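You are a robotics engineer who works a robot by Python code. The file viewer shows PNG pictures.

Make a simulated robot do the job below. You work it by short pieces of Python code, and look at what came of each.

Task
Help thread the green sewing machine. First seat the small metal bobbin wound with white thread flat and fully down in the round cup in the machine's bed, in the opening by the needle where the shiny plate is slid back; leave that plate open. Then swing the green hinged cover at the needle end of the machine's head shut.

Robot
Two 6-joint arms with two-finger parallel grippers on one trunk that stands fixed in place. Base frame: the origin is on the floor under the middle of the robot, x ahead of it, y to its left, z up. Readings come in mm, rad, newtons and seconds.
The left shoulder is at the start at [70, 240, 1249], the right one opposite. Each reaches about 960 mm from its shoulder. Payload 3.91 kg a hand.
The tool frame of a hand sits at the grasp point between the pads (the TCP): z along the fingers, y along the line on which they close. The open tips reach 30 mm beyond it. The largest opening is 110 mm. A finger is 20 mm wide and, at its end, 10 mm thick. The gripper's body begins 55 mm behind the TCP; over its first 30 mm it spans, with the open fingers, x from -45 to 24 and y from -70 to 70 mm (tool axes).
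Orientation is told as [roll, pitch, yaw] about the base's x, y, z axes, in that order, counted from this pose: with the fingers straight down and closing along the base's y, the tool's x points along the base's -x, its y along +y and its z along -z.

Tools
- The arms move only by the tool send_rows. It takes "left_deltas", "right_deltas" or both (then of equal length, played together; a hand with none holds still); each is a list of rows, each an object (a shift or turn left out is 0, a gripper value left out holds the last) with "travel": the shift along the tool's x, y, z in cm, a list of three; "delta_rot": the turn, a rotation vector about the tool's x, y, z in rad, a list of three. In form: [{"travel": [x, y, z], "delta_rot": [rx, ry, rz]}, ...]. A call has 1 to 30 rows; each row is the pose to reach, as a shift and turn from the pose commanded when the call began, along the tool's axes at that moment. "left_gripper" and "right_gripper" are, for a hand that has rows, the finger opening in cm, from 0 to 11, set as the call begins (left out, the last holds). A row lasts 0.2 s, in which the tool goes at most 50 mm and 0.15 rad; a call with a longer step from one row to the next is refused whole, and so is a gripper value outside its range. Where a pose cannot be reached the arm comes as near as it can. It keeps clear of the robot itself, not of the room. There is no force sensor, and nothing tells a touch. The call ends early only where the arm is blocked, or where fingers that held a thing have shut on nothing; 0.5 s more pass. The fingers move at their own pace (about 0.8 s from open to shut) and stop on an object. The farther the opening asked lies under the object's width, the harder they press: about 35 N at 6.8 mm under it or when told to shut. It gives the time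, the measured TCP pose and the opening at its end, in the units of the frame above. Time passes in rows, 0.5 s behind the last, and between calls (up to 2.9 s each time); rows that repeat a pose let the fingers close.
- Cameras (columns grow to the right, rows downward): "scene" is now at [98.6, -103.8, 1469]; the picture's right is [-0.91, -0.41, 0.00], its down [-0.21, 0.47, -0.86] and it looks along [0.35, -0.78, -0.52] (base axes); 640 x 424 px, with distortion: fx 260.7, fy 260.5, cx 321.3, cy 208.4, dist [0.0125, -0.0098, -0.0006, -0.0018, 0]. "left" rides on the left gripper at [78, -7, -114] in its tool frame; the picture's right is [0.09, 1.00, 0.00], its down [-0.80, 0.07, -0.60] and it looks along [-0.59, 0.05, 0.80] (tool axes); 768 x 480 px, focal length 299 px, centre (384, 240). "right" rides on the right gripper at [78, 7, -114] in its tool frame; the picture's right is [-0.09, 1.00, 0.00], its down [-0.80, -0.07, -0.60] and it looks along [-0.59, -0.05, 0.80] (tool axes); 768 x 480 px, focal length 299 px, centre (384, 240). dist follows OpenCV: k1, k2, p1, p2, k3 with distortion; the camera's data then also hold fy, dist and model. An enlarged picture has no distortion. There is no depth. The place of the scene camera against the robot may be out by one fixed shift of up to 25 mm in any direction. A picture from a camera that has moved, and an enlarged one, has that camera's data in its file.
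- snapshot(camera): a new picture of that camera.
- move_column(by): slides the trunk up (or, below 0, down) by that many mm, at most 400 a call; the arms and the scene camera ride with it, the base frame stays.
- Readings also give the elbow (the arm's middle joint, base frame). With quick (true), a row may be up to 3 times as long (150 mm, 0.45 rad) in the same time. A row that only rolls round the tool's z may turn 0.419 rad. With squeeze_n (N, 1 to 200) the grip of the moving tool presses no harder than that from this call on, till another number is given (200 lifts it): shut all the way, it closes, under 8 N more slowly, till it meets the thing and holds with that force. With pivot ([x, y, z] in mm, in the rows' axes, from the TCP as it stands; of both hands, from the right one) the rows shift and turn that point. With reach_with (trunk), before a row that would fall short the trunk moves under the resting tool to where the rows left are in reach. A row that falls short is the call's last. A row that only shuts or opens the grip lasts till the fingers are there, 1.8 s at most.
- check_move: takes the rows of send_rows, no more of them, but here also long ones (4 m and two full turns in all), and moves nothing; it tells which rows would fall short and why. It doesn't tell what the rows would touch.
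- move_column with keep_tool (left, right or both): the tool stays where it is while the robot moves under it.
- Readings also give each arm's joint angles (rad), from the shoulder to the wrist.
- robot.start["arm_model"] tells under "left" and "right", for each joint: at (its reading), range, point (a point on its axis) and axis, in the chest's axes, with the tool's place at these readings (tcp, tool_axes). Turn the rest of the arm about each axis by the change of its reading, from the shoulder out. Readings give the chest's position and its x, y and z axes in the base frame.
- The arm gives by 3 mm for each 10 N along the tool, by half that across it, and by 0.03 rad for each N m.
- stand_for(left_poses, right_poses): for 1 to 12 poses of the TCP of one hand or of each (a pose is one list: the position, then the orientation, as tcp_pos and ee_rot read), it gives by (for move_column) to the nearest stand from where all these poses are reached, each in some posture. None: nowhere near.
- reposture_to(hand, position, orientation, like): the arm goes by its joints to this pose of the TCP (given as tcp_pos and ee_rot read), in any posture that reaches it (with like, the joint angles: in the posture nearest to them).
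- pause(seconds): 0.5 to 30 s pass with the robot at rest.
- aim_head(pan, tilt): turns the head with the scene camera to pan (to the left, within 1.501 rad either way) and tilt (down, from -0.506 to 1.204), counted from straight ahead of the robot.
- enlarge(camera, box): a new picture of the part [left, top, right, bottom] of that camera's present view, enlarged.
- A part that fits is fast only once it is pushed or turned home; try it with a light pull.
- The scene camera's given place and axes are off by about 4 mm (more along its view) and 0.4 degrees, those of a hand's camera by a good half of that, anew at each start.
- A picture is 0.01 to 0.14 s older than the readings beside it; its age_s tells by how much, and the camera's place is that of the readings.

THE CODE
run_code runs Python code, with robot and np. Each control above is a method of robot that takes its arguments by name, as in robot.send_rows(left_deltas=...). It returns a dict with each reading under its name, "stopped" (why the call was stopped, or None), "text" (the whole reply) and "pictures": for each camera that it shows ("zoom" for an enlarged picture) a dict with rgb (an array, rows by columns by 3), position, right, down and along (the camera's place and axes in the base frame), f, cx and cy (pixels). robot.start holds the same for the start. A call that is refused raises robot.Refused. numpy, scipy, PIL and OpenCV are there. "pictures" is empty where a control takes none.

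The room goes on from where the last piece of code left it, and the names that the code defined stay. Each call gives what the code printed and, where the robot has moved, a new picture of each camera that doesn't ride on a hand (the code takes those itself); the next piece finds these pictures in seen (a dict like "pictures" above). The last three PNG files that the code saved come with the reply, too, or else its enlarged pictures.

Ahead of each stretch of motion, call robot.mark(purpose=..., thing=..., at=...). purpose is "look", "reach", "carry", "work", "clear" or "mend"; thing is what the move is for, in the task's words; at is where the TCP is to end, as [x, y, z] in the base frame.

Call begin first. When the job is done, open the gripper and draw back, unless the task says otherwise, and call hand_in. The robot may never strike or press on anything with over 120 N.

Request:
begin()

```text
The code runs in /workdir/runs/start0.
clock: 0.0
left_tcp_pos: [449.6, 378.0, 1138.5]
left_ee_rot: [0.002, 0.002, 0.0]
left_width: 109.7
left_joint angles: [-0.305, 2.515, 0.0, 2.129, 2.297, -0.843, 0.429]
left_elbow: [189.1, 478.1, 1560.4]
right_tcp_pos: [404.0, -527.1, 1201.1]
right_ee_rot: [0.001, 0.001, 0.001]
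right_width: 110.2
right_joint angles: [0.312, 1.691, 0.0, 1.969, 1.805, -1.812, 0.407]
right_elbow: [73.2, -645.9, 1303.9]
trunk travel left (down, up): [-744.0, 196.0]
chest position: [2.0, -0.3, 1247.4]
chest axes: [[1.0, 0.0002, -0.002], [-0.0002, 1.0, 0.0007], [0.002, -0.0007, 1.0]]
head pan, tilt: [-1.154, 0.543]
at 0 s; pictures: scene
```

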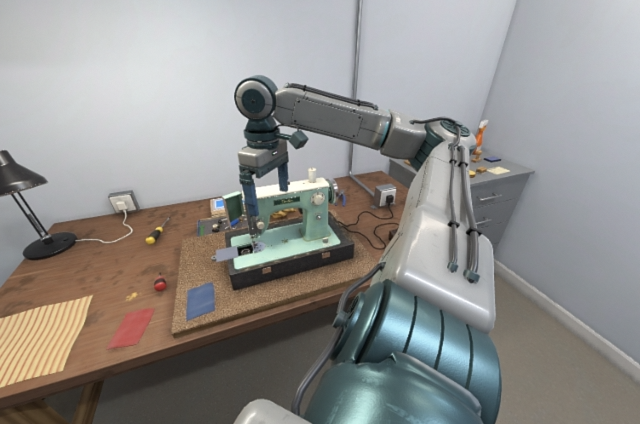

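```python
from PIL import Image
import json
print(robot.start.keys())
print(robot.start['arm_model'])
p=robot.start['pictures']['scene']
print({k:v for k,v in p.items() if k!='rgb'})
z=robot.enlarge(camera='scene',box=[180,160,370,300])
print(z['text'])
def save(p,name): Image.fromarray(p['rgb']).save(name)
save(z['pictures']['zoom'],'a.png')
r=robot.snapshot(camera='right'); save(r['pictures']['right'],'b.png')
print({k:v for k,v in r['pictures']['right'].items() if k!='rgb'})
l=robot.snapshot(camera='left'); save(l['pictures']['left'],'c.png')
```

```text
dict_keys(['stopped', 'text', 'clock', 'left_tcp_pos', 'left_ee_rot', 'left_width', 'left_joint angles', 'left_elbow', 'right_tcp_pos', 'right_ee_rot', 'right_width', 'right_joint angles', 'right_elbow', 'trunk travel left (down, up)', 'chest position', 'chest axes', 'head pan, tilt', 'pictures', 'arm_model'])
{'left': {'at': [-0.30491, 2.51589, 0.0, 2.1293, 2.2965, -0.84334, 0.42883], 'range': [[-1.15192, 2.96706], [-0.40143, 2.56563], [0.0, 0.0], [0.03491, 2.51327], [-2.86234, 2.86234], [-2.00713, 2.00713], [-3.00197, 3.00197]], 'point': [[67.5, 166.7, 0.7], [67.5, 240.9, 0.7], [97.3, 313.0, 95.8], [185.7, 481.2, 311.7], [278.5, 455.4, 245.3], [445.2, 379.3, 83.1], [445.4, 379.3, 28.1]], 'axis': [[0.0, -1.0, 0.0007], [0.9545, -0.0002, -0.2983], [0.0, 0.0, 0.0], [-0.1748, 0.8101, -0.5596], [-0.6813, 0.3108, 0.6627], [-0.4158, -0.9095, -0.0009], [-0.003, 0.0004, 1.0]], 'slides': [False, False, False, False, False, False, False], 'tcp': [445.8, 379.2, -106.9], 'tool_axes': [[-1.0, -0.0001, -0.003], [-0.0001, 1.0, -0.0004], [0.003, -0.0004, -1.0]]}, 'right': {'at': [0.31329, 1.6921, 0.0, 1.96821, 1.8045, -1.812, 0.40579], 'range': [[-1.15192, 2.96706], [-0.40143, 2.56563], [0.0, 0.0], [0.03491, 2.51327], [-2.86234, 2.86234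], [-2.00713, 2.00713], [-3.00197, 3.00197]], 'point': [[67.5, -164.9, 0.9], [67.5, -239.1, 1.0], [62.9, -361.2, 15.2], [71.2, -646.1, 54.6], [180.5, -620.1, 86.9], [398.6, -526.0, 146.0], [398.8, -526.1, 91.0]], 'axis': [[0.0, -1.0, 0.0007], [-0.9507, -0.0002, -0.31], [0.0, 0.0, 0.0], [-0.3077, 0.1216, 0.9437], [0.8912, 0.3843, 0.2411], [0.3955, -0.9185, 0.002], [0.003, -0.0009, -1.0]], 'slides': [False, False, False, False, False, False, False], 'tcp': [399.2, -526.2, -44.0], 'tool_axes': [[-1.0, -0.0008, -0.003], [-0.0008, 1.0, -0.0009], [0.003, -0.0009, -1.0]]}}
{'position': array([  98.6, -103.8, 1469. ]), 'right': array([-0.9138, -0.4061,  0.0015]), 'down': array([-0.2112,  0.4722, -0.8558]), 'along': array([ 0.3468, -0.7824, -0.5173]), 'f': 260.7, 'cx': 321.3, 'cy': 208.4, 'fy': 260.5, 'dist': array([ 0.0125, -0.0098, -0.0006, -0.0018,  0.    ]), 'model': 'radial', 'age_s': 0.049}
3.02 times; it has an f, cx and cy of its own
{'position': array([ 326.6, -521. , 1314.9]), 'right': array([0.0863, 0.9963, 0.0015]), 'down': array([ 0.8015, -0.0704,  0.5938]), 'along': array([ 0.5916, -0.0502, -0.8046]), 'f': 298.8, 'cx': 384.0, 'cy': 240.0, 'age_s': 0.029}
at 0 s; pictures: a.png, b.png, c.png
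```

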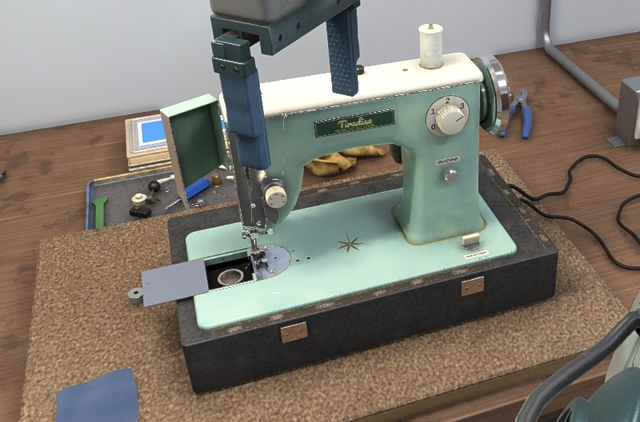

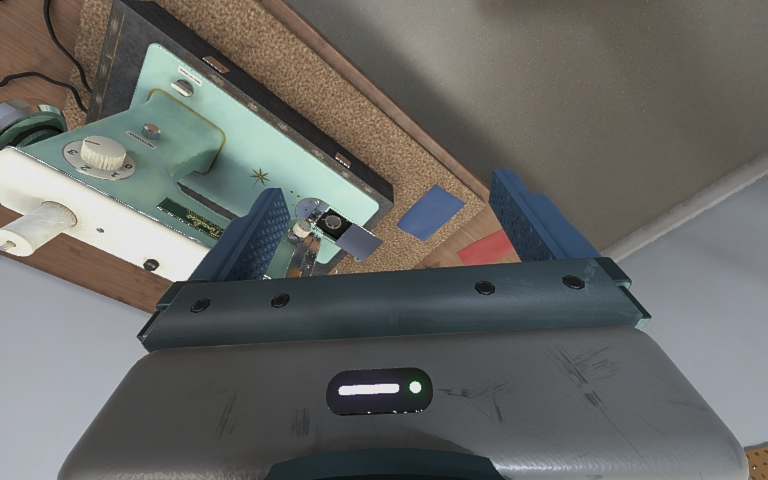

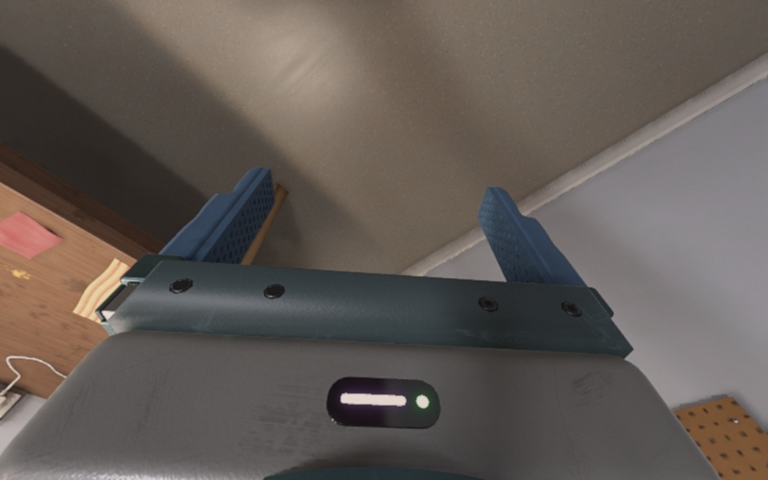

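```python
P={}
def zoom(cam,box,name):
    z=robot.enlarge(camera=cam,box=box)
    p=z['pictures']['zoom']; P[name]=p; save(p,name+'.png')
    print(name,{k:v for k,v in p.items() if k!='rgb'},p['rgb'].shape)
    return p
zoom('scene',[205,225,285,278],'s1')
zoom('scene',[190,180,290,246],'s2')
zoom('right',[280,180,408,280],'r1')
```

```text
s1 {'position': array([  98.6, -103.8, 1469. ]), 'right': array([-0.9138, -0.4061,  0.0015]), 'down': array([-0.2112,  0.4722, -0.8558]), 'along': array([ 0.3468, -0.7824, -0.5173]), 'f': 2078.2, 'cx': 925.7, 'cy': -132.3, 'age_s': 0.049} (422, 640, 3)
s2 {'position': array([  98.6, -103.8, 1469. ]), 'right': array([-0.9138, -0.4061,  0.0015]), 'down': array([-0.2112,  0.4722, -0.8558]), 'along': array([ 0.3468, -0.7824, -0.5173]), 'f': 1668.4, 'cx': 838.1, 'cy': 181.7, 'age_s': 0.049} (422, 640, 3)
r1 {'position': array([ 326.6, -521. , 1314.9]), 'right': array([0.0863, 0.9963, 0.0015]), 'down': array([ 0.8015, -0.0704,  0.5938]), 'along': array([ 0.5916, -0.0502, -0.8046]), 'f': 1434.1, 'cx': 576.0, 'cy': 288.0, 'age_s': 0.029} (480, 768, 3)
at 0 s; pictures: s1.png, s2.png, r1.png
```

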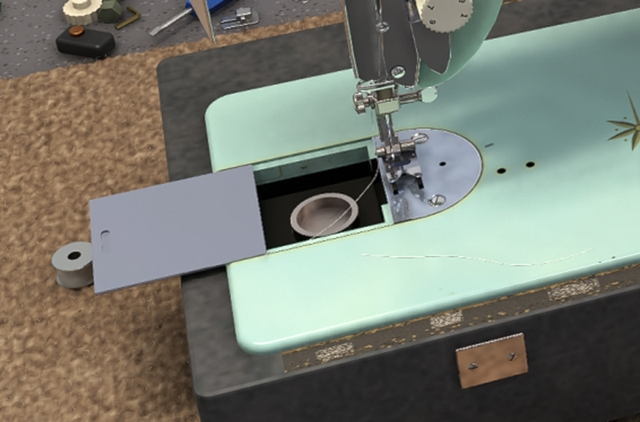

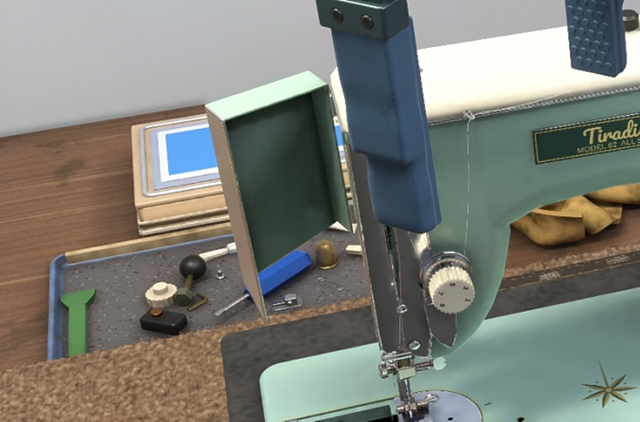

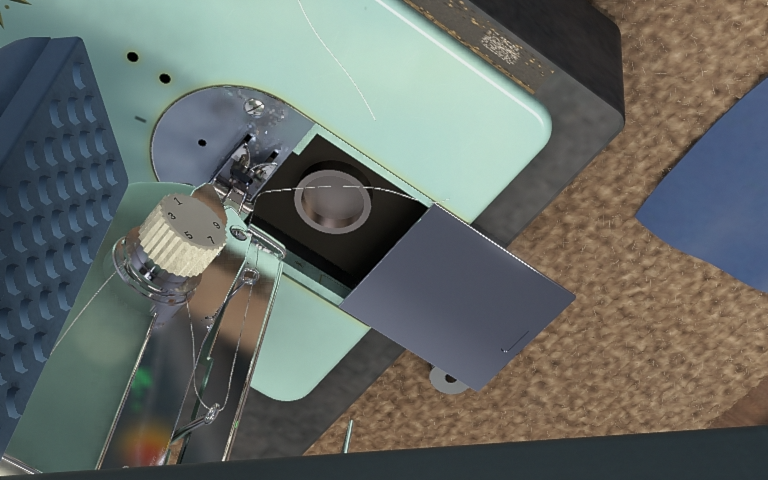

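```python
import cv2
def ray(p,u,v):
    if 'dist' in p and p.get('dist') is not None:
        K=np.array([[p['f'],0,p['cx']],[0,p.get('fy',p['f']),p['cy']],[0,0,1]])
        x,y=cv2.undistortPoints(np.array([[[u,v]]],float),K,np.array(p['dist'])).ravel()
    else:
        x=(u-p['cx'])/p['f']; y=(v-p['cy'])/p['f']
    d=p['along']+x*p['right']+y*p['down']
    return np.array(p['position'],float), d/np.linalg.norm(d)
def tri(obs):
    A=np.zeros((3,3));b=np.zeros(3);rs=[]
    for p,u,v in obs:
        o,d=ray(P[p] if isinstance(p,str) else p,u,v); M=np.eye(3)-np.outer(d,d);A+=M;b+=M@o;rs.append((o,M))
    X=np.linalg.solve(A,b)
    return X.round(1),[round(float(np.linalg.norm(M@(X-o))),1) for o,M in rs]
def onz(p,u,v,z):
    o,d=ray(P[p] if isinstance(p,str) else p,u,v); return o+d*(z-o[2])/d[2]
def proj(p,X):
    p=P[p] if isinstance(p,str) else p
    d=np.array(X,float)-p['position']; w=d@p['along']
    return np.stack([p['cx']+p['f']*(d@p['right'])/w,p['cy']+p['f']*(d@p['down'])/w],-1)
pts={'cup':((324,213),(332,201)),'bobtop':((74,256),(451,378)),
'plate_near_in':((266,253),(433,204)),'plate_far_in':((252,166),(340,305)),
'plate_near_out':((95,292),(576,297)),'plate_far_out':((90,200),(480,390)),
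'hole1':((501,171),(165,78)),'hole2':((530,165),(132,57)),'hole3':((443,164),(202,143)),'screw':((437,201),(254,106)),
'open_near':((394,224),(317,124))}
for k,(a,b) in pts.items(): print(k,tri([('s1',*a),('r1',*b)]))
```

```text
cup (array([ 611.3, -632.9,  873.1]), [6.3, 6.3])
bobtop (array([ 749.1, -612.6,  813.6]), [6.4, 6.4])
plate_near_in (array([ 610.1, -594.7,  881.6]), [6.1, 6.1])
plate_far_in (array([ 652.2, -636.8,  882. ]), [6.0, 6.0])
plate_near_out (array([ 657.6, -547. ,  881.2]), [6.5, 6.5])
plate_far_out (array([ 699.8, -589.4,  881.9]), [6.4, 6.4])
hole1 (array([ 547.9, -675.5,  886.9]), [5.5, 5.5])
hole2 (array([ 539.1, -684.5,  886.8]), [5.3, 5.3])
hole3 (array([ 574.6, -670. ,  885.6]), [5.5, 5.5])
screw (array([ 562.3, -648.8,  885.3]), [5.8, 5.8])
open_near (array([ 570.9, -629. ,  885. ]), [5.3, 5.3])
at 0 s; pictures: none, as the robot has not moved
```

```python
zoom('scene',[205,115,355,215],'s3')
zoom('scene',[222,160,312,220],'s4')
zoom('scene',[212,185,312,265],'s5')
```

```text
s3 {'position': array([  98.6, -103.8, 1469. ]), 'right': array([-0.9138, -0.4061,  0.0015]), 'down': array([-0.2112,  0.4722, -0.8558]), 'along': array([ 0.3468, -0.7824, -0.5173]), 'f': 1101.8, 'cx': 493.3, 'cy': 394.2, 'age_s': 0.049} (422, 640, 3)
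s4 {'position': array([  98.6, -103.8, 1469. ]), 'right': array([-0.9138, -0.4061,  0.0015]), 'down': array([-0.2112,  0.4722, -0.8558]), 'along': array([ 0.3468, -0.7824, -0.5173]), 'f': 1836.5, 'cx': 700.9, 'cy': 340.8, 'age_s': 0.049} (422, 640, 3)
s5 {'position': array([  98.6, -103.8, 1469. ]), 'right': array([-0.9138, -0.4061,  0.0015]), 'down': array([-0.2112,  0.4722, -0.8558]), 'along': array([ 0.3468, -0.7824, -0.5173]), 'f': 1375.9, 'cx': 631.7, 'cy': 123.3, 'age_s': 0.049} (422, 640, 3)
at 0 s; pictures: s3.png, s4.png, s5.png
```

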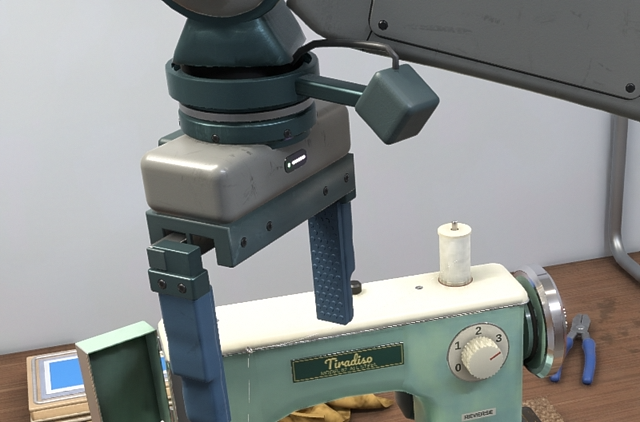

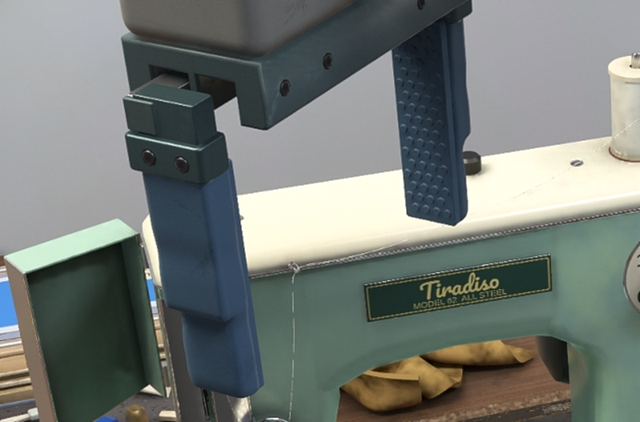

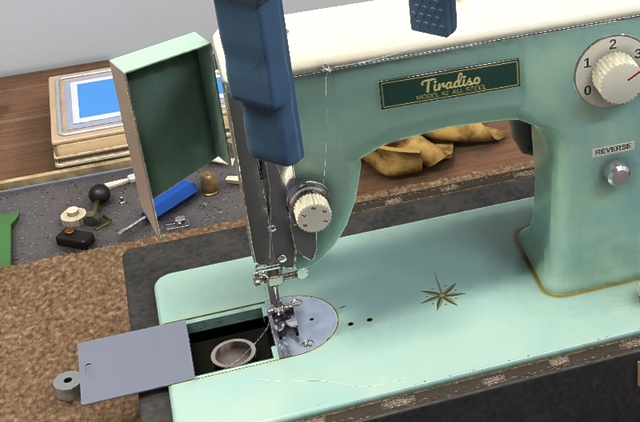

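```python
from scipy.optimize import least_squares
from scipy.spatial.transform import Rotation as Rot
def shifted(p,s,rv=None):
    q=dict(p); q['position']=p['position']+s
    if rv is not None:
        R=Rot.from_rotvec(rv).as_matrix()
        for k in('right','down','along'): q[k]=R@p[k]
    return q
known=[((414,-582.2,1171.1),(406,216)),((394,-582.2,1171.1),(455,226)),((414,-462,1171.1),(194,386)),((394,-462,1171.1),(246,399))]
for X,uv in known: print(proj('s4',X),uv)
def gap(p1,a,p2,b):
    o1,d1=ray(p1,*a);o2,d2=ray(p2,*b);n=np.cross(d1,d2);n/=np.linalg.norm(n);return (o1-o2)@n
def res(x):
    s=x[:3];rv=x[3:]
    r=[]
    for X,uv in known: r+=list((proj(shifted(P['s4'],s,rv),X)-uv)/3)
    for k,(a,b) in pts.items(): r.append(gap(shifted(P['s1'],s,rv),a,P['r1'],b)/1.5)
    r+=list(s/15); r+=list(rv/0.005)
    return r
sol=least_squares(res,np.zeros(6));print(sol.x,np.round(sol.fun,1))
S=sol.x[:3];RV=sol.x[3:]
for k,(a,b) in pts.items(): print(k,tri([(shifted(P['s1'],S,RV),*a),('r1',*b)]))
zoom('right',[130,120,390,283],'r2')
zoom('right',[300,195,380,245],'r3')
zoom('scene',[222,222,282,262],'s6')
```

```text
[429.12962669 232.61681791] (406, 216)
[479.34591821 243.72410736] (455, 226)
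[217.25636532 405.60911541] (194, 386)
[273.5326185  420.89754648] (246, 399)
[-7.22744412e+00  1.59543022e+00 -2.26990429e+00  3.94458345e-05
  6.02455138e-03 -1.44039836e-03] [-0.  -0.3  0.3  0.1 -0.9 -0.5  0.4  0.3  0.6  0.1  0.2 -0.   0.7  0.4
 -0.1 -0.3 -0.4  0.2 -0.6 -0.5  0.1 -0.2  0.   1.2 -0.3]
cup (array([ 611.2, -636.8,  862.7]), [0.4, 0.4])
bobtop (array([ 747.8, -614.9,  805.4]), [0.1, 0.1])
plate_near_in (array([ 609.4, -597.6,  872.3]), [0.2, 0.2])
plate_far_in (array([ 651.5, -640. ,  873.2]), [0.0, 0.0])
plate_near_out (array([ 656.1, -548.8,  873.5]), [0.5, 0.5])
plate_far_out (array([ 698. , -591.3,  874.8]), [0.3, 0.3])
hole1 (array([ 548.8, -681.9,  873.8]), [0.1, 0.1])
hole2 (array([ 540.1, -691.4,  873.1]), [0.2, 0.2])
hole3 (array([ 575.3, -675.6,  873.6]), [0.3, 0.3])
screw (array([ 562.7, -653.8,  873.5]), [0.1, 0.1])
open_near (array([ 570.8, -633.3,  874.1]), [0.4, 0.4])
r2 {'position': array([ 326.6, -521. , 1314.9]), 'right': array([0.0863, 0.9963, 0.0015]), 'down': array([ 0.8015, -0.0704,  0.5938]), 'along': array([ 0.5916, -0.0502, -0.8046]), 'f': 879.8, 'cx': 749.2, 'cy': 353.4, 'age_s': 0.029} (480, 768, 3)
r3 {'position': array([ 326.6, -521. , 1314.9]), 'right': array([0.0863, 0.9963, 0.0015]), 'down': array([ 0.8015, -0.0704,  0.5938]), 'along': array([ 0.5916, -0.0502, -0.8046]), 'f': 2868.2, 'cx': 806.4, 'cy': 432.0, 'age_s': 0.029} (480, 768, 3)
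s6 {'position': array([  98.6, -103.8, 1469. ]), 'right': array([-0.9138, -0.4061,  0.0015]), 'down': array([-0.2112,  0.4722, -0.8558]), 'along': array([ 0.3468, -0.7824, -0.5173]), 'f': 2754.7, 'cx': 1049.7, 'cy': -143.9, 'age_s': 0.049} (422, 640, 3)
at 0 s; pictures: r2.png, r3.png, s6.png
```

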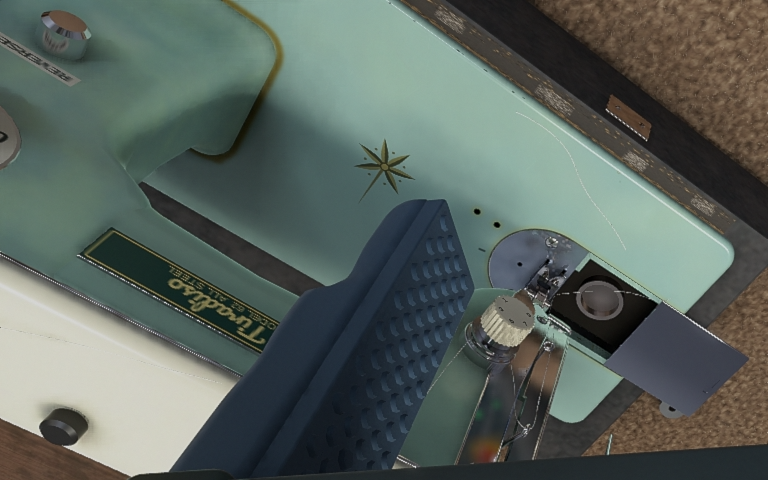

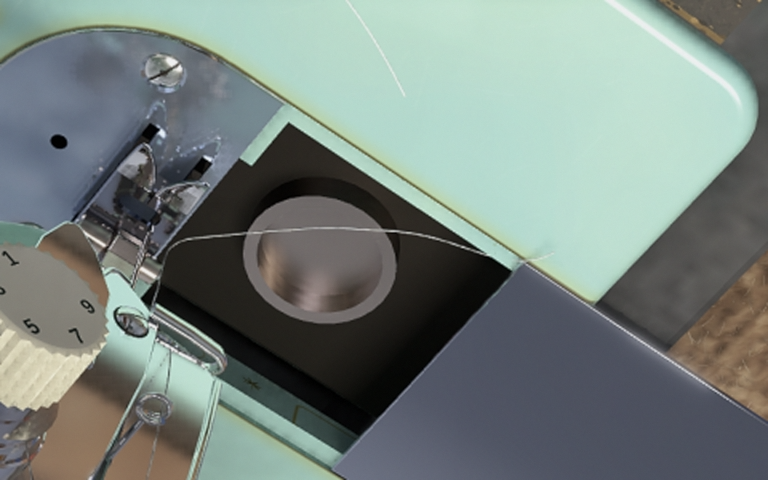

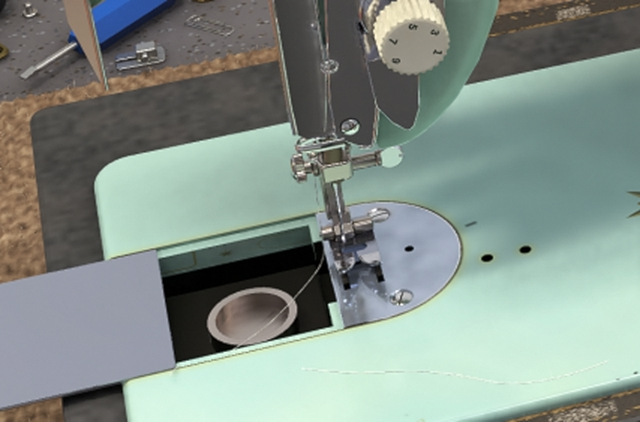

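```python
for k in list(P):
    if k.startswith('s') and not k.endswith('c'): P[k+'c']=shifted(P[k],S,RV)
C0=np.array([611.2,-636.8,0]); th=np.radians(46.0)
U=np.array([np.cos(th),np.sin(th),0]);W=np.array([-np.sin(th),np.cos(th),0]);Z=np.array([0,0,1.])
def m(X): d=np.array(X)-C0; return np.array([d@U,d@W,d[2]]).round(1)
def b(u,w,z): return C0+u*U+w*W+z*Z
for k,o in {'covertip':[('s6c',107,90),('r1',352,421)],'dial':[('s6c',417,46),('r1',196,220)],
 'facescrew':[('s6c',350,127),('r3',131,321)],'ring':[('s6c',329,66),('r3',153,408)],
 'casecorner':[('s1c',198,396),('r1',624,120)],'bedcorner':[('s1c',245,346),('r1',547,126)],
 'star':[('s5c',441,293),('r2',385,167)],'label_tr':[('s5c',519,59),('r2',77,256)],'label_br':[('s5c',519,85),('r2',113,228)],
 'headbot_l':[('s6c',296,137),('r3',221,378)],
 }.items():
    X,e=tri(o);print(k,X,m(X),e)
print('case back corner',m(onz('s1c',160,60,865)), 'bed back corner',m(onz('s1c',210,100,873.5)))
print('bobbin',m([747.8,-614.9,805.4]))
def onplane(p,u,v,X0,n):
    o,d=ray(P[p] if isinstance(p,str) else p,u,v);return o+d*((X0-o)@n)/(d@n)
zoom('scene',[215,185,275,235],'s7')
zoom('right',[270,215,370,285],'r4')
zoom('scene',[200,243,240,270],'s8')
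```

```text
covertip [ 640.6 -623.1  954.3] [ 30.3 -11.6 954.3] [0.1, 0.1]
dial [ 533.1 -642.1  990.5] [-58.1  52.5 990.5] [0.1, 0.1]
facescrew [ 566.8 -646.4  946.9] [-37.7  25.3 946.9] [0.0, 0.0]
ring [ 561.7 -635.8  978.5] [-33.7  36.3 978.5] [0.3, 0.3]
casecorner [ 584.1 -525.2  866.7] [ 61.5  97.  866.7] [0.7, 0.7]
bedcorner [ 583.  -552.6  869.2] [ 41.   78.8 869.2] [1.0, 1.0]
star [ 507.8 -731.   878.1] [-139.6    8.9  878.1] [0.0, 0.0]
label_tr [ 454.3 -756.6 1059.6] [-195.2   29.6 1059.6] [0.4, 0.4]
label_br [ 453.  -753.2 1043.2] [-193.6   32.9 1043.2] [0.2, 0.2]
headbot_l [ 578.2 -634.5  947.6] [-21.3  25.3 947.6] [0.1, 0.1]
case back corner [  57.2 -140.   865. ] bed back corner [ 37.9 -86.8 873.5]
bobbin [110.6 -83.  805.4]
s7 {'position': array([  98.6, -103.8, 1469. ]), 'right': array([-0.9138, -0.4061,  0.0015]), 'down': array([-0.2112,  0.4722, -0.8558]), 'along': array([ 0.3468, -0.7824, -0.5173]), 'f': 2201.9, 'cx': 962.1, 'cy': 197.4, 'age_s': 0.049} (422, 640, 3)
r4 {'position': array([ 326.6, -521. , 1314.9]), 'right': array([0.0863, 0.9963, 0.0015]), 'down': array([ 0.8015, -0.0704,  0.5938]), 'along': array([ 0.5916, -0.0502, -0.8046]), 'f': 2048.7, 'cx': 822.9, 'cy': 171.4, 'age_s': 0.029} (480, 768, 3)
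s8 {'position': array([  98.6, -103.8, 1469. ]), 'right': array([-0.9138, -0.4061,  0.0015]), 'down': array([-0.2112,  0.4722, -0.8558]), 'along': array([ 0.3468, -0.7824, -0.5173]), 'f': 3923.4, 'cx': 1838.0, 'cy': -511.5, 'age_s': 0.049} (422, 640, 3)
at 0 s; pictures: s7.png, r4.png, s8.png
```

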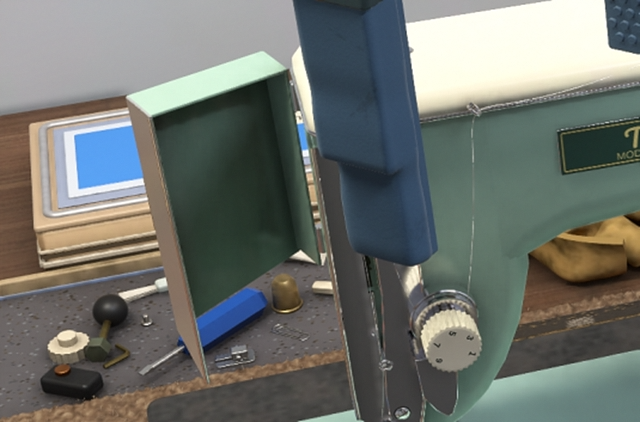

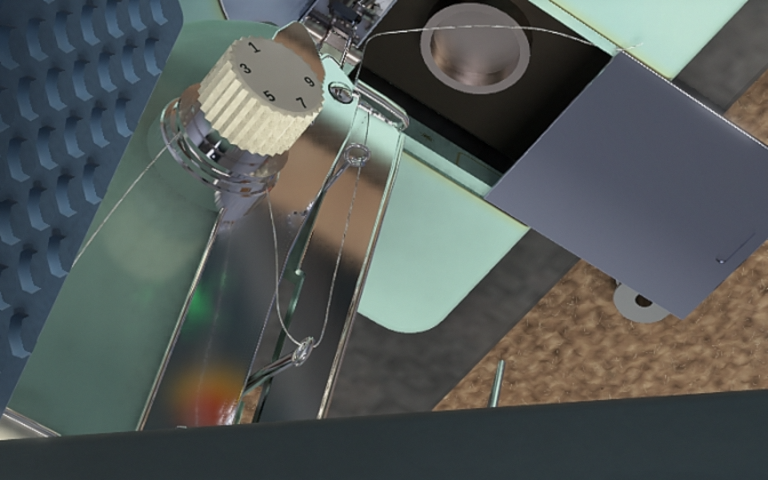

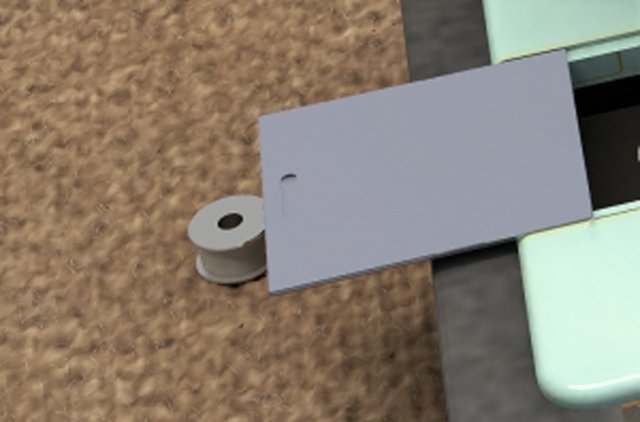

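```python
zoom('scene',[228,118,318,178],'s9')
for k in list(P):
    if k.startswith('s') and not k.endswith('c'): P[k+'c']=shifted(P[k],S,RV)
R0=np.diag([-1.,1,-1])
def Rof(rpy): return Rot.from_euler('xyz',rpy).as_matrix()@R0
def rpyof(R): return Rot.from_matrix(R@R0.T).as_euler('xyz')
T0=np.array(robot.start['right_tcp_pos']);Rs=Rof(robot.start['right_ee_rot'])
import itertools
def drawbox(img,p,lo,hi,R,t,col):
    c=np.array(list(itertools.product(*zip(lo,hi))),float)
    uv=proj(p,c@R.T+t)
    for i in range(8):
        for j in range(i):
            if bin(i^j).count('1')==1: cv2.line(img,tuple(np.round(uv[i]*16).astype(int)),tuple(np.round(uv[j]*16).astype(int)),col,1,cv2.LINE_AA,4)
G={'rail':((-22,-60,-75),(22,60,-55)),'body':((-24,-60,-105),(24,60,-75)),'flange':((-36,-36,-140),(36,36,-105))}
img=P['s9']['rgb'].copy()
for k,(lo,hi) in G.items(): drawbox(img,'s9c',lo,hi,Rs,T0,(255,0,0))
Rc=np.array([[-0.0863,0.9963,0],[-0.8015,-0.0704,-0.5938],[-0.5916,-0.0502,0.8046]]).T; tc=np.array([78,7,-114.])
drawbox(img,'s9c',(-14,-14,-28),(14,14,0),Rs@Rc,T0+Rs@tc,(255,255,0))
Image.fromarray(img).resize((1280,844),Image.LANCZOS).save('a.png')
tip=b(30.3,-11.6,954.3)
top=onplane('s7c',150,117,tip,W);print('free top',m(top))
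for n,uv in {'hinge top':(289,69),'outer hinge top':(263,51),'outer free top':(127,96)}.items(): print(n,m(onz('s7c',*uv,top[2])))
print('hinge bottom',m(onplane('s7c',322,266,onz('s7c',289,69,top[2]),W)))
print('outer free bottom',m(onplane('s7c',177,335,onz('s7c',127,96,top[2]),W)))
print('lever',m(onplane('r4',304,350,b(-34,0,0),U)))
print('head top front',m(onplane('s7c',474,109,b(0,27,0),W)), m(onplane('s7c',474,60,b(0,0,0),W)))
print('thread guide',m(onplane('s6c',292,165,b(0,0,0),W)),m(onplane('s6c',322,235,b(0,0,0),W)))
```

```text
s9 {'position': array([  98.6, -103.8, 1469. ]), 'right': array([-0.9138, -0.4061,  0.0015]), 'down': array([-0.2112,  0.4722, -0.8558]), 'along': array([ 0.3468, -0.7824, -0.5173]), 'f': 1836.5, 'cx': 658.7, 'cy': 635.6, 'age_s': 0.049} (422, 640, 3)
free top [  31.1  -11.6 1074.4]
hinge top [ -20.7  -31.2 1074.4]
outer hinge top [ -13.5  -49.8 1074.4]
outer free top [  37.6  -31.2 1074.4]
hinge bottom [-20.4 -31.2 985.7]
outer free bottom [ 38.2 -31.2 967.2]
lever [ -34.    41.2 1042.4]
head top front [ -79.1   27.  1075.3] [ -85.2    0.  1081.1]
thread guide [-20.1  -0.  918.9] [-25.7   0.  888.4]
at 0 s; pictures: s9.png, a.png
```

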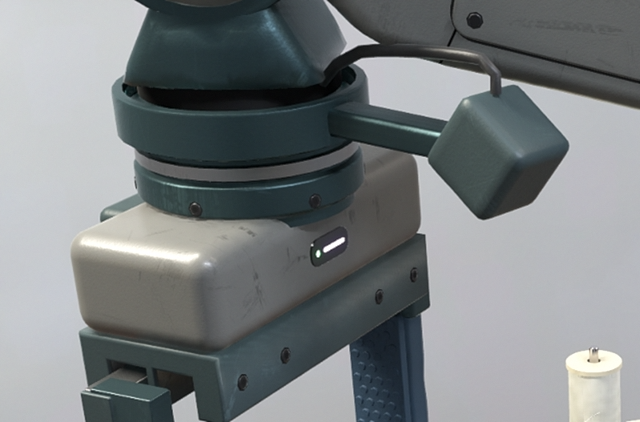

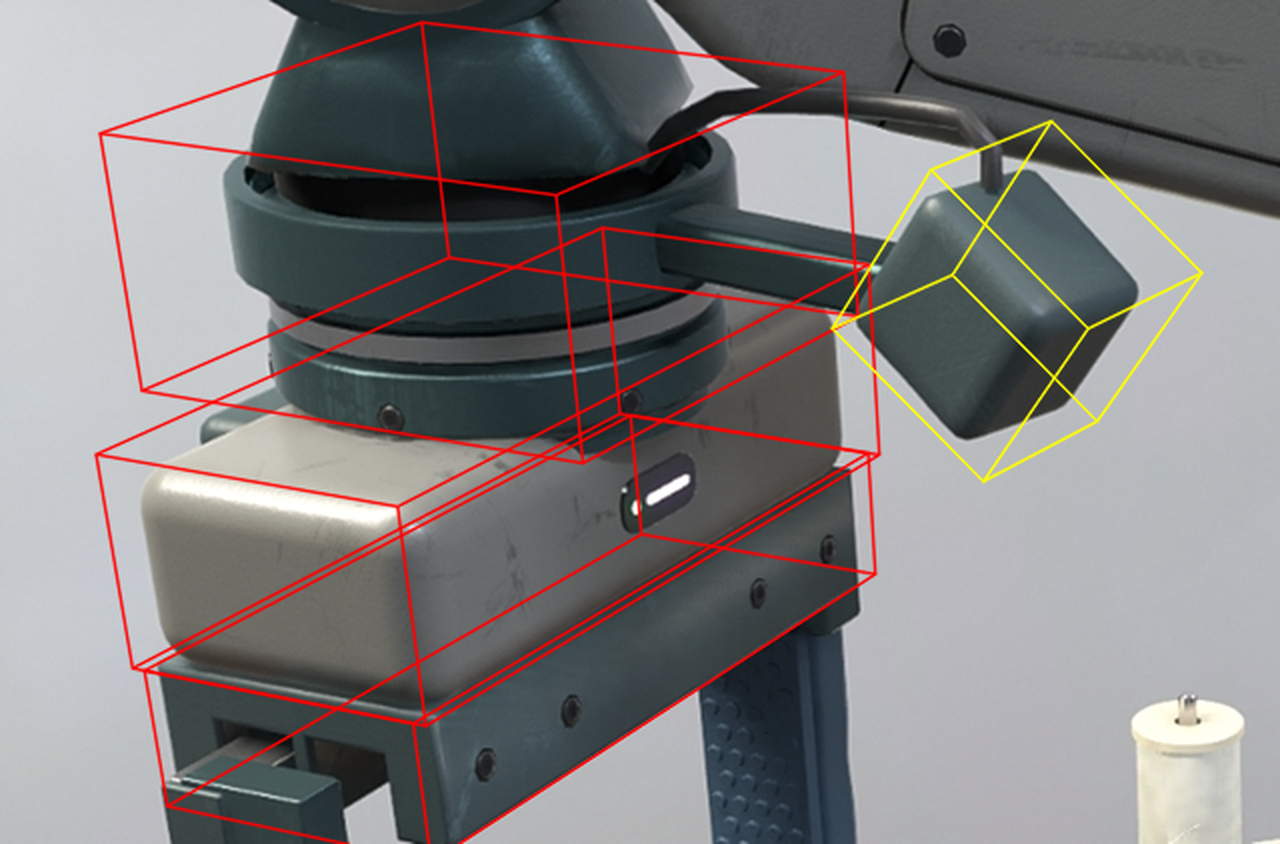

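```python
def boxpts(lo,hi,st=4):
    ax=[np.linspace(l,h,max(2,int(np.ceil((h-l)/st))+1)) for l,h in zip(lo,hi)]
    g=np.stack(np.meshgrid(*ax,indexing='ij'),-1).reshape(-1,3)
    s=np.any((np.abs(g-lo)<1e-6)|(np.abs(g-hi)<1e-6),1);return g[s]
def cyl(r,z0,z1):
    return np.array([[r*np.cos(a),r*np.sin(a),z] for a in np.linspace(0,6.28,36) for z in np.linspace(z0,z1,8)])
def grip(wd):
    h=wd/2
    g={'rail':boxpts((-23,-59,-75),(23,59,-55)),'body':boxpts((-24,-59,-105),(24,59,-75)),'lump':boxpts((-45,-25,-105),(-22,25,-70)),
       'flange':cyl(37,-145,-105),'wrist':cyl(58,-240,-145),'cam':boxpts((-14,-14,-28),(14,14,0))@Rc.T+tc}
    f=np.vstack([boxpts((-10,h,0),(10,h+10,30),2),boxpts((-12,h,-55),(12,h+15,0),3)])
    g['fing']=np.vstack([f,f*[1,-1,1]]);return g
RM=np.stack([U,W,Z],1)
OB={'head':((-300,-32,944),(-20,27,1088)),'dial':((-74,25,974),(-42,54,1007)),'lever':((-38,25,970),(-30,46,1048)),
 'needle':((-50,-22,873),(-24,14,945)),'guide':((-40,-8,912),(-18,8,930)),
 'plate':((26,-32,871),(95,30,875)),'bedF':((-350,29,795),(44,84,873.5)),'bedB':((-350,-92,795),(44,-29,873.5)),'bedR':((-350,-92,795),(-25,84,873.5)),
 'caseL':((27,-142,795),(62,98,867)),'caseF':((-380,30,795),(62,98,867)),'caseB':((-380,-142,795),(62,-30,867)),'mat':((-400,-300,700),(400,200,794))}
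HINGE=np.array([-20.6,-31.2,0])
def sdbox(q,lo,hi):
    lo=np.array(lo);hi=np.array(hi);d=np.maximum(lo-q,q-hi);return np.linalg.norm(np.maximum(d,0),axis=1)+np.minimum(d.max(1),0)
def coverlocal(q,ang):
    a=np.radians(ang);e=np.array([np.sin(a),np.cos(a),0]);n=np.array([np.cos(a),-np.sin(a),0]);d=q-HINGE
    return np.stack([d@e,d@n,d[:,2]],1)
def clear(T,R,wd,ang=69,n=4,skip=()):
    out=[]
    for k,p in grip(wd).items():
        q=(p@R.T+T-C0)@RM
        for o,(lo,hi) in OB.items():
            if o not in skip: out.append((round(float(sdbox(q,lo,hi).min()),1),k,o))
        if 'cover' not in skip: out.append((round(float(sdbox(coverlocal(q,ang),(0,0,953),(57,21,1076)).min()),1),k,'cover'))
    return sorted(out)[:n]
def Rlean(az,al):
    az=np.radians(az);al=np.radians(al);n=np.array([np.cos(az),np.sin(az),0])
    z=-n*np.sin(al)-Z*np.cos(al);x=-n*np.cos(al)+Z*np.sin(al);return np.stack([x,np.cross(z,x),z],1)
AM=robot.start['arm_model']['right']
def fk(q,chest=np.array([2,-0.3,1247.4])):
    R=np.eye(3);t=np.zeros(3);pp=[]
    for i in range(7):
        a=np.array(AM['axis'][i]);p=np.array(AM['point'][i]);pp.append(R@p+t+chest)
        if np.linalg.norm(a)<.5: continue
        Ri=Rot.from_rotvec(a*(q[i]-AM['at'][i])).as_matrix();t=R@(p-Ri@p)+t;R=R@Ri
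    return R@np.array(AM['tcp'])+t+chest,R@np.array(AM['tool_axes']).T,pp
IDX=[0,1,3,4,5,6];RG=np.array(AM['range'])[IDX]
def ik(T,R,q0,dz=0):
    ch=np.array([2,-0.3,1247.4+dz])
    def f(x):
        q=np.zeros(7);q[IDX]=x;t,r,_=fk(q,ch);return np.r_[t-T,200*Rot.from_matrix(r@R.T).as_rotvec()]
    s=least_squares(f,np.clip(np.array(q0)[IDX],RG[:,0]+1e-3,RG[:,1]-1e-3),bounds=(RG[:,0],RG[:,1]))
    q=np.zeros(7);q[IDX]=s.x;return q,round(float(np.linalg.norm(s.fun)),1),fk(q,ch)[2]
corner=np.array([-10,0,30.])
BOB=np.array([747.8,-614.9,805.4]);CUP=np.array([611.2,-636.8,862.7])
print('cup')
for al in(35,40,45,50):
  for az in(80,90,100,110):
    R=Rlean(az,al);print(al,az,clear(CUP+Z-R@corner,R,26))
print('bob')
for al in(40,45,50):
  for az in(60,70,80,90):
    R=Rlean(az,al);T=BOB-7*Z-R@corner;wr=T-190*R[:,2];print(al,az,clear(T,R,40,n=2,skip=('mat',)),wr.round(),np.linalg.norm(wr[:2]-[70,-240]).round())
```

```text
cup
35 80 [(-2.2, 'fing', 'needle'), (0.5, 'fing', 'bedR'), (1.1, 'rail', 'cover'), (1.8, 'fing', 'bedB')]
35 90 [(-2.9, 'fing', 'needle'), (-0.4, 'fing', 'bedR'), (1.6, 'cam', 'head'), (2.0, 'fing', 'bedB')]
35 100 [(-3.6, 'fing', 'needle'), (-0.7, 'cam', 'head'), (-0.6, 'fing', 'bedR'), (2.7, 'fing', 'plate')]
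35 110 [(-3.4, 'fing', 'needle'), (-2.3, 'cam', 'head'), (-0.7, 'fing', 'bedR'), (1.8, 'fing', 'plate')]
40 80 [(-1.6, 'fing', 'needle'), (1.9, 'fing', 'bedR'), (2.8, 'fing', 'bedB'), (4.3, 'fing', 'plate')]
40 90 [(-3.0, 'fing', 'needle'), (0.5, 'fing', 'bedR'), (2.8, 'fing', 'plate'), (3.4, 'fing', 'bedB')]
40 100 [(-3.6, 'fing', 'needle'), (0.1, 'fing', 'bedR'), (1.7, 'fing', 'plate'), (4.3, 'fing', 'bedB')]
40 110 [(-3.4, 'fing', 'needle'), (-0.4, 'fing', 'bedR'), (1.3, 'fing', 'plate'), (4.8, 'fing', 'caseL')]
45 80 [(-0.6, 'fing', 'needle'), (3.0, 'fing', 'plate'), (3.1, 'fing', 'bedR'), (3.9, 'fing', 'bedB')]
45 90 [(-2.2, 'fing', 'needle'), (1.7, 'fing', 'plate'), (1.8, 'fing', 'bedR'), (4.7, 'fing', 'bedB')]
45 100 [(-2.9, 'fing', 'needle'), (0.6, 'fing', 'bedR'), (0.7, 'fing', 'plate'), (5.6, 'fing', 'caseL')]
45 110 [(-2.9, 'fing', 'needle'), (0.1, 'fing', 'bedR'), (0.4, 'fing', 'plate'), (4.5, 'fing', 'caseL')]
50 80 [(0.5, 'fing', 'needle'), (1.6, 'fing', 'plate'), (2.8, 'fing', 'bedF'), (4.4, 'fing', 'bedR')]
50 90 [(-1.2, 'fing', 'needle'), (0.3, 'fing', 'plate'), (2.7, 'fing', 'bedR'), (3.4, 'fing', 'bedF')]
50 100 [(-2.2, 'fing', 'needle'), (0.2, 'fing', 'plate'), (1.4, 'fing', 'bedR'), (4.3, 'fing', 'bedF')]
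50 110 [(-2.3, 'fing', 'needle'), (-0.0, 'fing', 'plate'), (0.9, 'fing', 'bedR'), (4.1, 'fing', 'caseL')]
bob
40 60 [(26.5, 'fing', 'caseB'), (26.5, 'fing', 'caseL')] [ 815. -499.  973.] 788.0
40 70 [(20.9, 'rail', 'plate'), (22.4, 'fing', 'caseB')] [ 794. -489.  973.] 765.0
40 80 [(11.9, 'rail', 'plate'), (19.2, 'fing', 'caseB')] [ 771. -483.  973.] 742.0
40 90 [(3.1, 'rail', 'plate'), (14.0, 'fing', 'plate')] [ 748. -481.  973.] 719.0
45 60 [(27.7, 'fing', 'caseB'), (27.7, 'fing', 'caseL')] [ 822. -486.  961.] 791.0
45 70 [(23.5, 'fing', 'caseB'), (23.5, 'fing', 'caseL')] [ 799. -475.  961.] 766.0
45 80 [(14.8, 'rail', 'plate'), (20.1, 'fing', 'caseB')] [ 774. -469.  961.] 740.0
45 90 [(5.1, 'rail', 'plate'), (17.6, 'fing', 'caseB')] [ 748. -466.  961.] 715.0
50 60 [(28.9, 'fing', 'caseB'), (28.9, 'fing', 'caseL')] [ 829. -475.  947.] 794.0
50 70 [(24.7, 'fing', 'caseB'), (24.7, 'fing', 'caseL')] [ 803. -463.  947.] 766.0
50 80 [(19.3, 'rail', 'plate'), (21.2, 'fing', 'caseB')] [ 776. -455.  947.] 738.0
50 90 [(7.1, 'rail', 'plate'), (18.6, 'fing', 'caseB')] [ 748. -453.  947.] 710.0
at 0 s; pictures: none, as the robot has not moved
```

```python
q0=np.array(robot.start['right_joint angles'])
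for al in(45,50,55):
  for az in(46,54,62,126,136,144):
    R=Rlean(az,al);T=CUP+Z-R@corner;print(al,az,clear(T,R,26,n=8))
for dz in (0,-100,-200,-280):
  for nm,X,az,al in (('bob',BOB-7*Z,82,52),('bobhi',BOB+90*Z,82,52),('cup',CUP,50,52),('cup',CUP,136,52)):
    R=Rlean(az,al);T=X-R@corner;q,e,pp=ik(T,R,q0,dz);print(dz,nm,az,q.round(2),e,pp[3].round())
```

```text
45 46 [(2.5, 'rail', 'cover'), (4.3, 'cam', 'cover'), (6.0, 'fing', 'bedB'), (6.0, 'fing', 'bedF'), (7.0, 'fing', 'caseB'), (7.0, 'fing', 'caseF'), (9.1, 'fing', 'plate'), (9.9, 'fing', 'needle')]
45 54 [(4.8, 'fing', 'bedB'), (4.8, 'fing', 'bedF'), (5.1, 'rail', 'cover'), (6.7, 'fing', 'caseB'), (6.7, 'fing', 'caseF'), (7.7, 'fing', 'needle'), (8.3, 'fing', 'plate'), (8.9, 'cam', 'cover')]
45 62 [(4.1, 'fing', 'bedB'), (4.1, 'fing', 'bedF'), (5.2, 'fing', 'needle'), (6.3, 'fing', 'plate'), (6.7, 'fing', 'bedR'), (6.8, 'fing', 'caseB'), (6.8, 'fing', 'caseF'), (8.8, 'rail', 'cover')]
45 126 [(-2.6, 'fing', 'needle'), (0.6, 'fing', 'bedR'), (1.4, 'fing', 'plate'), (3.7, 'fing', 'caseL'), (4.3, 'cam', 'head'), (8.9, 'fing', 'guide'), (10.2, 'fing', 'bedF'), (11.7, 'body', 'dial')]
45 136 [(-4.0, 'fing', 'needle'), (-0.4, 'cam', 'head'), (2.0, 'fing', 'bedR'), (3.0, 'fing', 'plate'), (4.0, 'fing', 'caseL'), (5.8, 'body', 'dial'), (6.6, 'fing', 'guide'), (7.1, 'cam', 'lever')]
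45 144 [(-5.4, 'fing', 'needle'), (-3.7, 'cam', 'head'), (0.6, 'body', 'dial'), (0.9, 'fing', 'bedR'), (1.2, 'rail', 'head'), (1.6, 'fing', 'plate'), (1.8, 'cam', 'lever'), (3.8, 'fing', 'caseL')]
50 46 [(6.0, 'fing', 'bedB'), (6.0, 'fing', 'bedF'), (6.7, 'fing', 'plate'), (7.0, 'fing', 'caseB'), (7.0, 'fing', 'caseF'), (8.3, 'cam', 'cover'), (9.7, 'rail', 'cover'), (11.1, 'fing', 'needle')]
50 54 [(4.5, 'fing', 'bedF'), (5.1, 'fing', 'bedB'), (6.2, 'fing', 'plate'), (6.6, 'fing', 'caseF'), (6.8, 'fing', 'caseB'), (9.0, 'fing', 'needle'), (10.6, 'fing', 'bedR'), (12.6, 'cam', 'cover')]
50 62 [(3.5, 'fing', 'bedF'), (4.5, 'fing', 'bedB'), (4.5, 'fing', 'plate'), (6.4, 'fing', 'needle'), (6.5, 'fing', 'caseF'), (6.9, 'fing', 'caseB'), (8.4, 'fing', 'bedR'), (11.1, 'fing', 'caseL')]
50 126 [(-0.9, 'fing', 'needle'), (1.0, 'fing', 'bedR'), (1.0, 'fing', 'plate'), (3.6, 'fing', 'caseL'), (8.0, 'fing', 'bedF'), (12.0, 'fing', 'guide'), (13.5, 'fing', 'bedB'), (14.4, 'fing', 'caseF')]
50 136 [(-4.0, 'fing', 'needle'), (2.0, 'fing', 'bedR'), (3.0, 'fing', 'plate'), (4.0, 'fing', 'caseL'), (7.0, 'cam', 'lever'), (9.3, 'fing', 'bedF'), (10.0, 'fing', 'guide'), (13.9, 'cam', 'head')]
50 144 [(-5.3, 'fing', 'needle'), (0.7, 'cam', 'lever'), (0.7, 'fing', 'bedR'), (2.0, 'fing', 'plate'), (3.9, 'fing', 'caseL'), (7.4, 'fing', 'guide'), (8.0, 'fing', 'bedF'), (8.3, 'rail', 'head')]
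55 46 [(4.3, 'fing', 'plate'), (5.9, 'fing', 'bedB'), (5.9, 'fing', 'bedF'), (7.0, 'fing', 'caseB'), (7.0, 'fing', 'caseF'), (12.3, 'fing', 'caseL'), (12.5, 'fing', 'needle'), (15.0, 'fing', 'bedR')]
55 54 [(4.0, 'fing', 'plate'), (4.2, 'fing', 'bedF'), (5.3, 'fing', 'bedB'), (6.4, 'fing', 'caseF'), (6.9, 'fing', 'caseB'), (10.3, 'fing', 'needle'), (11.1, 'fing', 'caseL'), (12.3, 'fing', 'bedR')]
55 62 [(2.6, 'fing', 'plate'), (2.9, 'fing', 'bedF'), (5.0, 'fing', 'bedB'), (6.1, 'fing', 'caseF'), (7.1, 'fing', 'caseB'), (7.8, 'fing', 'needle'), (9.5, 'fing', 'caseL'), (10.0, 'fing', 'bedR')]
55 126 [(-0.6, 'fing', 'needle'), (0.5, 'fing', 'plate'), (1.2, 'fing', 'bedR'), (3.5, 'fing', 'caseL'), (5.8, 'fing', 'bedF'), (12.3, 'fing', 'caseF'), (14.9, 'fing', 'guide'), (15.2, 'fing', 'bedB')]
55 136 [(-2.0, 'fing', 'needle'), (2.0, 'fing', 'bedR'), (3.0, 'fing', 'plate'), (4.0, 'fing', 'caseL'), (6.6, 'fing', 'bedF'), (12.0, 'cam', 'lever'), (13.0, 'fing', 'caseF'), (13.0, 'fing', 'guide')]
55 144 [(-5.4, 'fing', 'needle'), (0.4, 'fing', 'bedR'), (2.1, 'fing', 'plate'), (3.9, 'fing', 'caseL'), (5.4, 'cam', 'lever'), (5.8, 'fing', 'bedF'), (10.7, 'fing', 'guide'), (12.3, 'fing', 'caseF')]
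0 bob 82 [ 1.1   0.27  0.    0.1  -0.83 -1.19 -1.38] 17.2 [ 431. -349. 1089.]
0 bobhi 82 [ 1.08  0.28  0.    0.42 -0.78 -1.44 -1.6 ] 0.0 [ 426. -355. 1080.]
0 cup 50 [ 0.89  0.39  0.    0.64 -0.63 -1.87 -1.32] 0.0 [ 377. -395. 1026.]
0 cup 136 [ 0.15  0.75  0.    1.62  0.08 -1.13 -2.25] 0.0 [ 134. -519.  954.]
-100 bob 82 [ 1.07  0.29  0.    0.43 -0.77 -1.45 -1.61] 0.0 [ 425. -355.  979.]
-100 bobhi 82 [ 1.09  0.3   0.    0.67 -0.76 -1.62 -1.79] 0.0 [ 426. -362.  985.]
-100 cup 50 [ 0.93  0.42  0.    0.82 -0.7  -2.01 -1.5 ] 10.2 [ 383. -405.  942.]
-100 cup 136 [ 0.23  0.88  0.    1.75  0.22 -1.32 -2.26] 0.0 [ 149. -554.  897.]
-200 bob 82 [ 1.09  0.3   0.    0.67 -0.76 -1.62 -1.8 ] 0.0 [ 426. -362.  886.]
-200 bobhi 82 [-0.87  2.57  0.    1.29  1.7  -0.78 -1.09] 113.9 [ 345. -463. 1255.]
-200 cup 50 [ 1.05  0.42  0.    0.85 -0.83 -2.01 -1.66] 37.1 [ 404. -408.  881.]
-200 cup 136 [-0.59  2.18  0.    1.81  0.75 -0.78 -1.17] 0.0 [ 217. -575. 1234.]
-280 bob 82 [ 1.17  0.31  0.    0.74 -0.79 -1.71 -1.91] 0.0 [ 437. -364.  835.]
-280 bobhi 82 [-0.75  2.57  0.    1.29  1.73 -0.85 -1.2 ] 117.5 [ 318. -463. 1207.]
-280 cup 50 [-0.85  2.57  0.    1.18  2.02 -1.42 -0.91] 62.7 [ 340. -463. 1182.]
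-280 cup 136 [-0.4   2.18  0.    1.81  0.96 -0.82 -1.43] 0.0 [ 179. -575. 1178.]
at 0 s; pictures: none, as the robot has not moved
```

```python
qa=np.array([1.07,0.29,0,0.43,-0.77,-1.45,-1.61]);qb=np.array([-0.87,2.5,0,1.2,1.7,-0.9,-1.09])
for dz in (0,-30,-50,-70,-100):
  for nm,X,az,al in (('bob',BOB-7*Z,82,51),('bob',BOB-7*Z,86,51),('cup',CUP,55,51),('cuphi',CUP+40*Z+20*U,58,51)):
    R=Rlean(az,al);T=X-R@corner;q,e,pp=ik(T,R,qa,dz);q2,e2,pp2=ik(T,R,qb,dz);print(dz,nm,az,q.round(2),e,pp[3].round(),'|',q2.round(2),e2)
def pose(T,R): return [float(x) for x in list(T)+list(rpyof(R))]
ps=[]
for X,az,al in ((BOB-7*Z,83,51),(BOB+90*Z,83,51),(CUP,55,51),(CUP+30*Z,55,51)):
    R=Rlean(az,al);ps.append(pose(X-R@corner,R))
print(np.round(ps,2))
print(robot.stand_for(right_poses=ps)['text'])
```

```text
0 bob 82 [ 1.11  0.28  0.    0.1  -0.81 -1.19 -1.39] 16.6 [ 431. -351. 1090.] | [-1.15  2.57  0.    1.38  1.49 -0.52 -0.68] 172.7
0 bob 86 [ 1.1   0.28  0.    0.1  -0.82 -1.16 -1.43] 8.9 [ 431. -351. 1088.] | [-1.15  2.57  0.    1.39  1.43 -0.51 -0.68] 167.7
0 cup 55 [ 0.82  0.39  0.    0.77 -0.61 -1.87 -1.41] 0.0 [ 361. -397. 1006.] | [-1.15  2.57  0.    1.34  1.9  -0.93 -0.61] 92.2
0 cuphi 58 [ 0.84  0.38  0.    0.87 -0.65 -1.92 -1.5 ] 0.0 [ 366. -391. 1008.] | [-1.15  2.57  0.    1.28  1.94 -0.94 -0.72] 83.5
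-30 bob 82 [ 1.14  0.28  0.    0.1  -0.82 -1.24 -1.42] 8.3 [ 437. -352. 1074.] | [-1.15  2.57  0.    1.35  1.52 -0.53 -0.73] 155.9
-30 bob 86 [ 1.14  0.28  0.    0.1  -0.82 -1.21 -1.46] 0.5 [ 436. -352. 1073.] | [-1.15  2.57  0.    1.36  1.45 -0.52 -0.72] 150.5
-30 cup 55 [ 0.83  0.41  0.    0.84 -0.62 -1.92 -1.46] 0.0 [ 361. -401.  979.] | [-1.15  2.57  0.    1.3   1.94 -0.98 -0.67] 78.0
-30 cuphi 58 [ 0.85  0.39  0.    0.92 -0.67 -1.97 -1.56] 0.0 [ 369. -394.  984.] | [-1.14  2.57  0.    1.25  1.98 -1.   -0.78] 78.1
-50 bob 82 [ 1.17  0.28  0.    0.1  -0.82 -1.27 -1.44] 3.3 [ 441. -352. 1064.] | [-1.15  2.57  0.    1.33  1.55 -0.54 -0.76] 146.2
-50 bob 86 [ 1.04  0.28  0.    0.36 -0.76 -1.32 -1.58] 0.0 [ 420. -354. 1017.] | [-1.15  2.57  0.    1.34  1.47 -0.52 -0.75] 140.4
-50 cup 55 [ 0.84  0.41  0.    0.88 -0.63 -1.96 -1.5 ] 0.0 [ 362. -404.  962.] | [-1.15  2.57  0.    1.26  1.97 -1.02 -0.72] 70.9
-50 cuphi 58 [ 0.87  0.39  0.    0.95 -0.68 -1.99 -1.59] 0.0 [ 372. -396.  969.] | [-1.1   2.57  0.    1.26  1.97 -1.03 -0.78] 75.6
-70 bob 82 [ 1.13  0.28  0.    0.25 -0.79 -1.35 -1.52] 0.0 [ 434. -353. 1028.] | [-1.15  2.57  0.    1.3   1.58 -0.55 -0.8 ] 137.8
-70 bob 86 [ 1.01  0.29  0.    0.47 -0.74 -1.38 -1.64] 0.0 [ 414. -356.  988.] | [-1.15  2.57  0.    1.32  1.5  -0.53 -0.78] 131.7
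-70 cup 55 [ 0.85  0.42  0.    0.92 -0.64 -1.99 -1.53] 0.0 [ 364. -406.  946.] | [-1.15  2.57  0.    1.22  2.   -1.06 -0.76] 66.0
-70 cuphi 58 [ 0.88  0.4   0.    0.97 -0.7  -2.01 -1.62] 3.3 [ 375. -398.  955.] | [-1.07  2.57  0.    1.27  1.97 -1.07 -0.8 ] 73.5
-100 bob 82 [ 1.07  0.29  0.    0.44 -0.75 -1.45 -1.62] 0.0 [ 425. -356.  979.] | [-1.15  2.57  0.    1.26  1.63 -0.56 -0.86] 128.1
-100 bob 86 [ 1.    0.3   0.    0.58 -0.72 -1.45 -1.71] 0.0 [ 411. -359.  954.] | [-1.15  2.57  0.    1.28  1.54 -0.54 -0.84] 121.7
-100 cup 55 [ 0.87  0.43  0.    0.94 -0.67 -2.01 -1.58] 5.6 [ 369. -409.  924.] | [-1.11  2.57  0.    1.21  2.01 -1.12 -0.79] 61.9
-100 cuphi 58 [ 0.91  0.4   0.    0.99 -0.73 -2.01 -1.67] 12.1 [ 381. -399.  934.] | [-1.01  2.57  0.    1.28  1.96 -1.11 -0.81] 70.9
[[ 7.4987e+02 -5.9801e+02  8.2505e+02  0.0000e+00  8.9000e-01  1.4500e+00]
 [ 7.4987e+02 -5.9801e+02  9.2205e+02  0.0000e+00  8.9000e-01  1.4500e+00]
 [ 6.2096e+02 -6.2286e+02  8.8935e+02  0.0000e+00  8.9000e-01  9.6000e-01]
 [ 6.2096e+02 -6.2286e+02  9.1935e+02  0.0000e+00  8.9000e-01  9.6000e-01]]
by: None
at 0 s; pictures: scene
```

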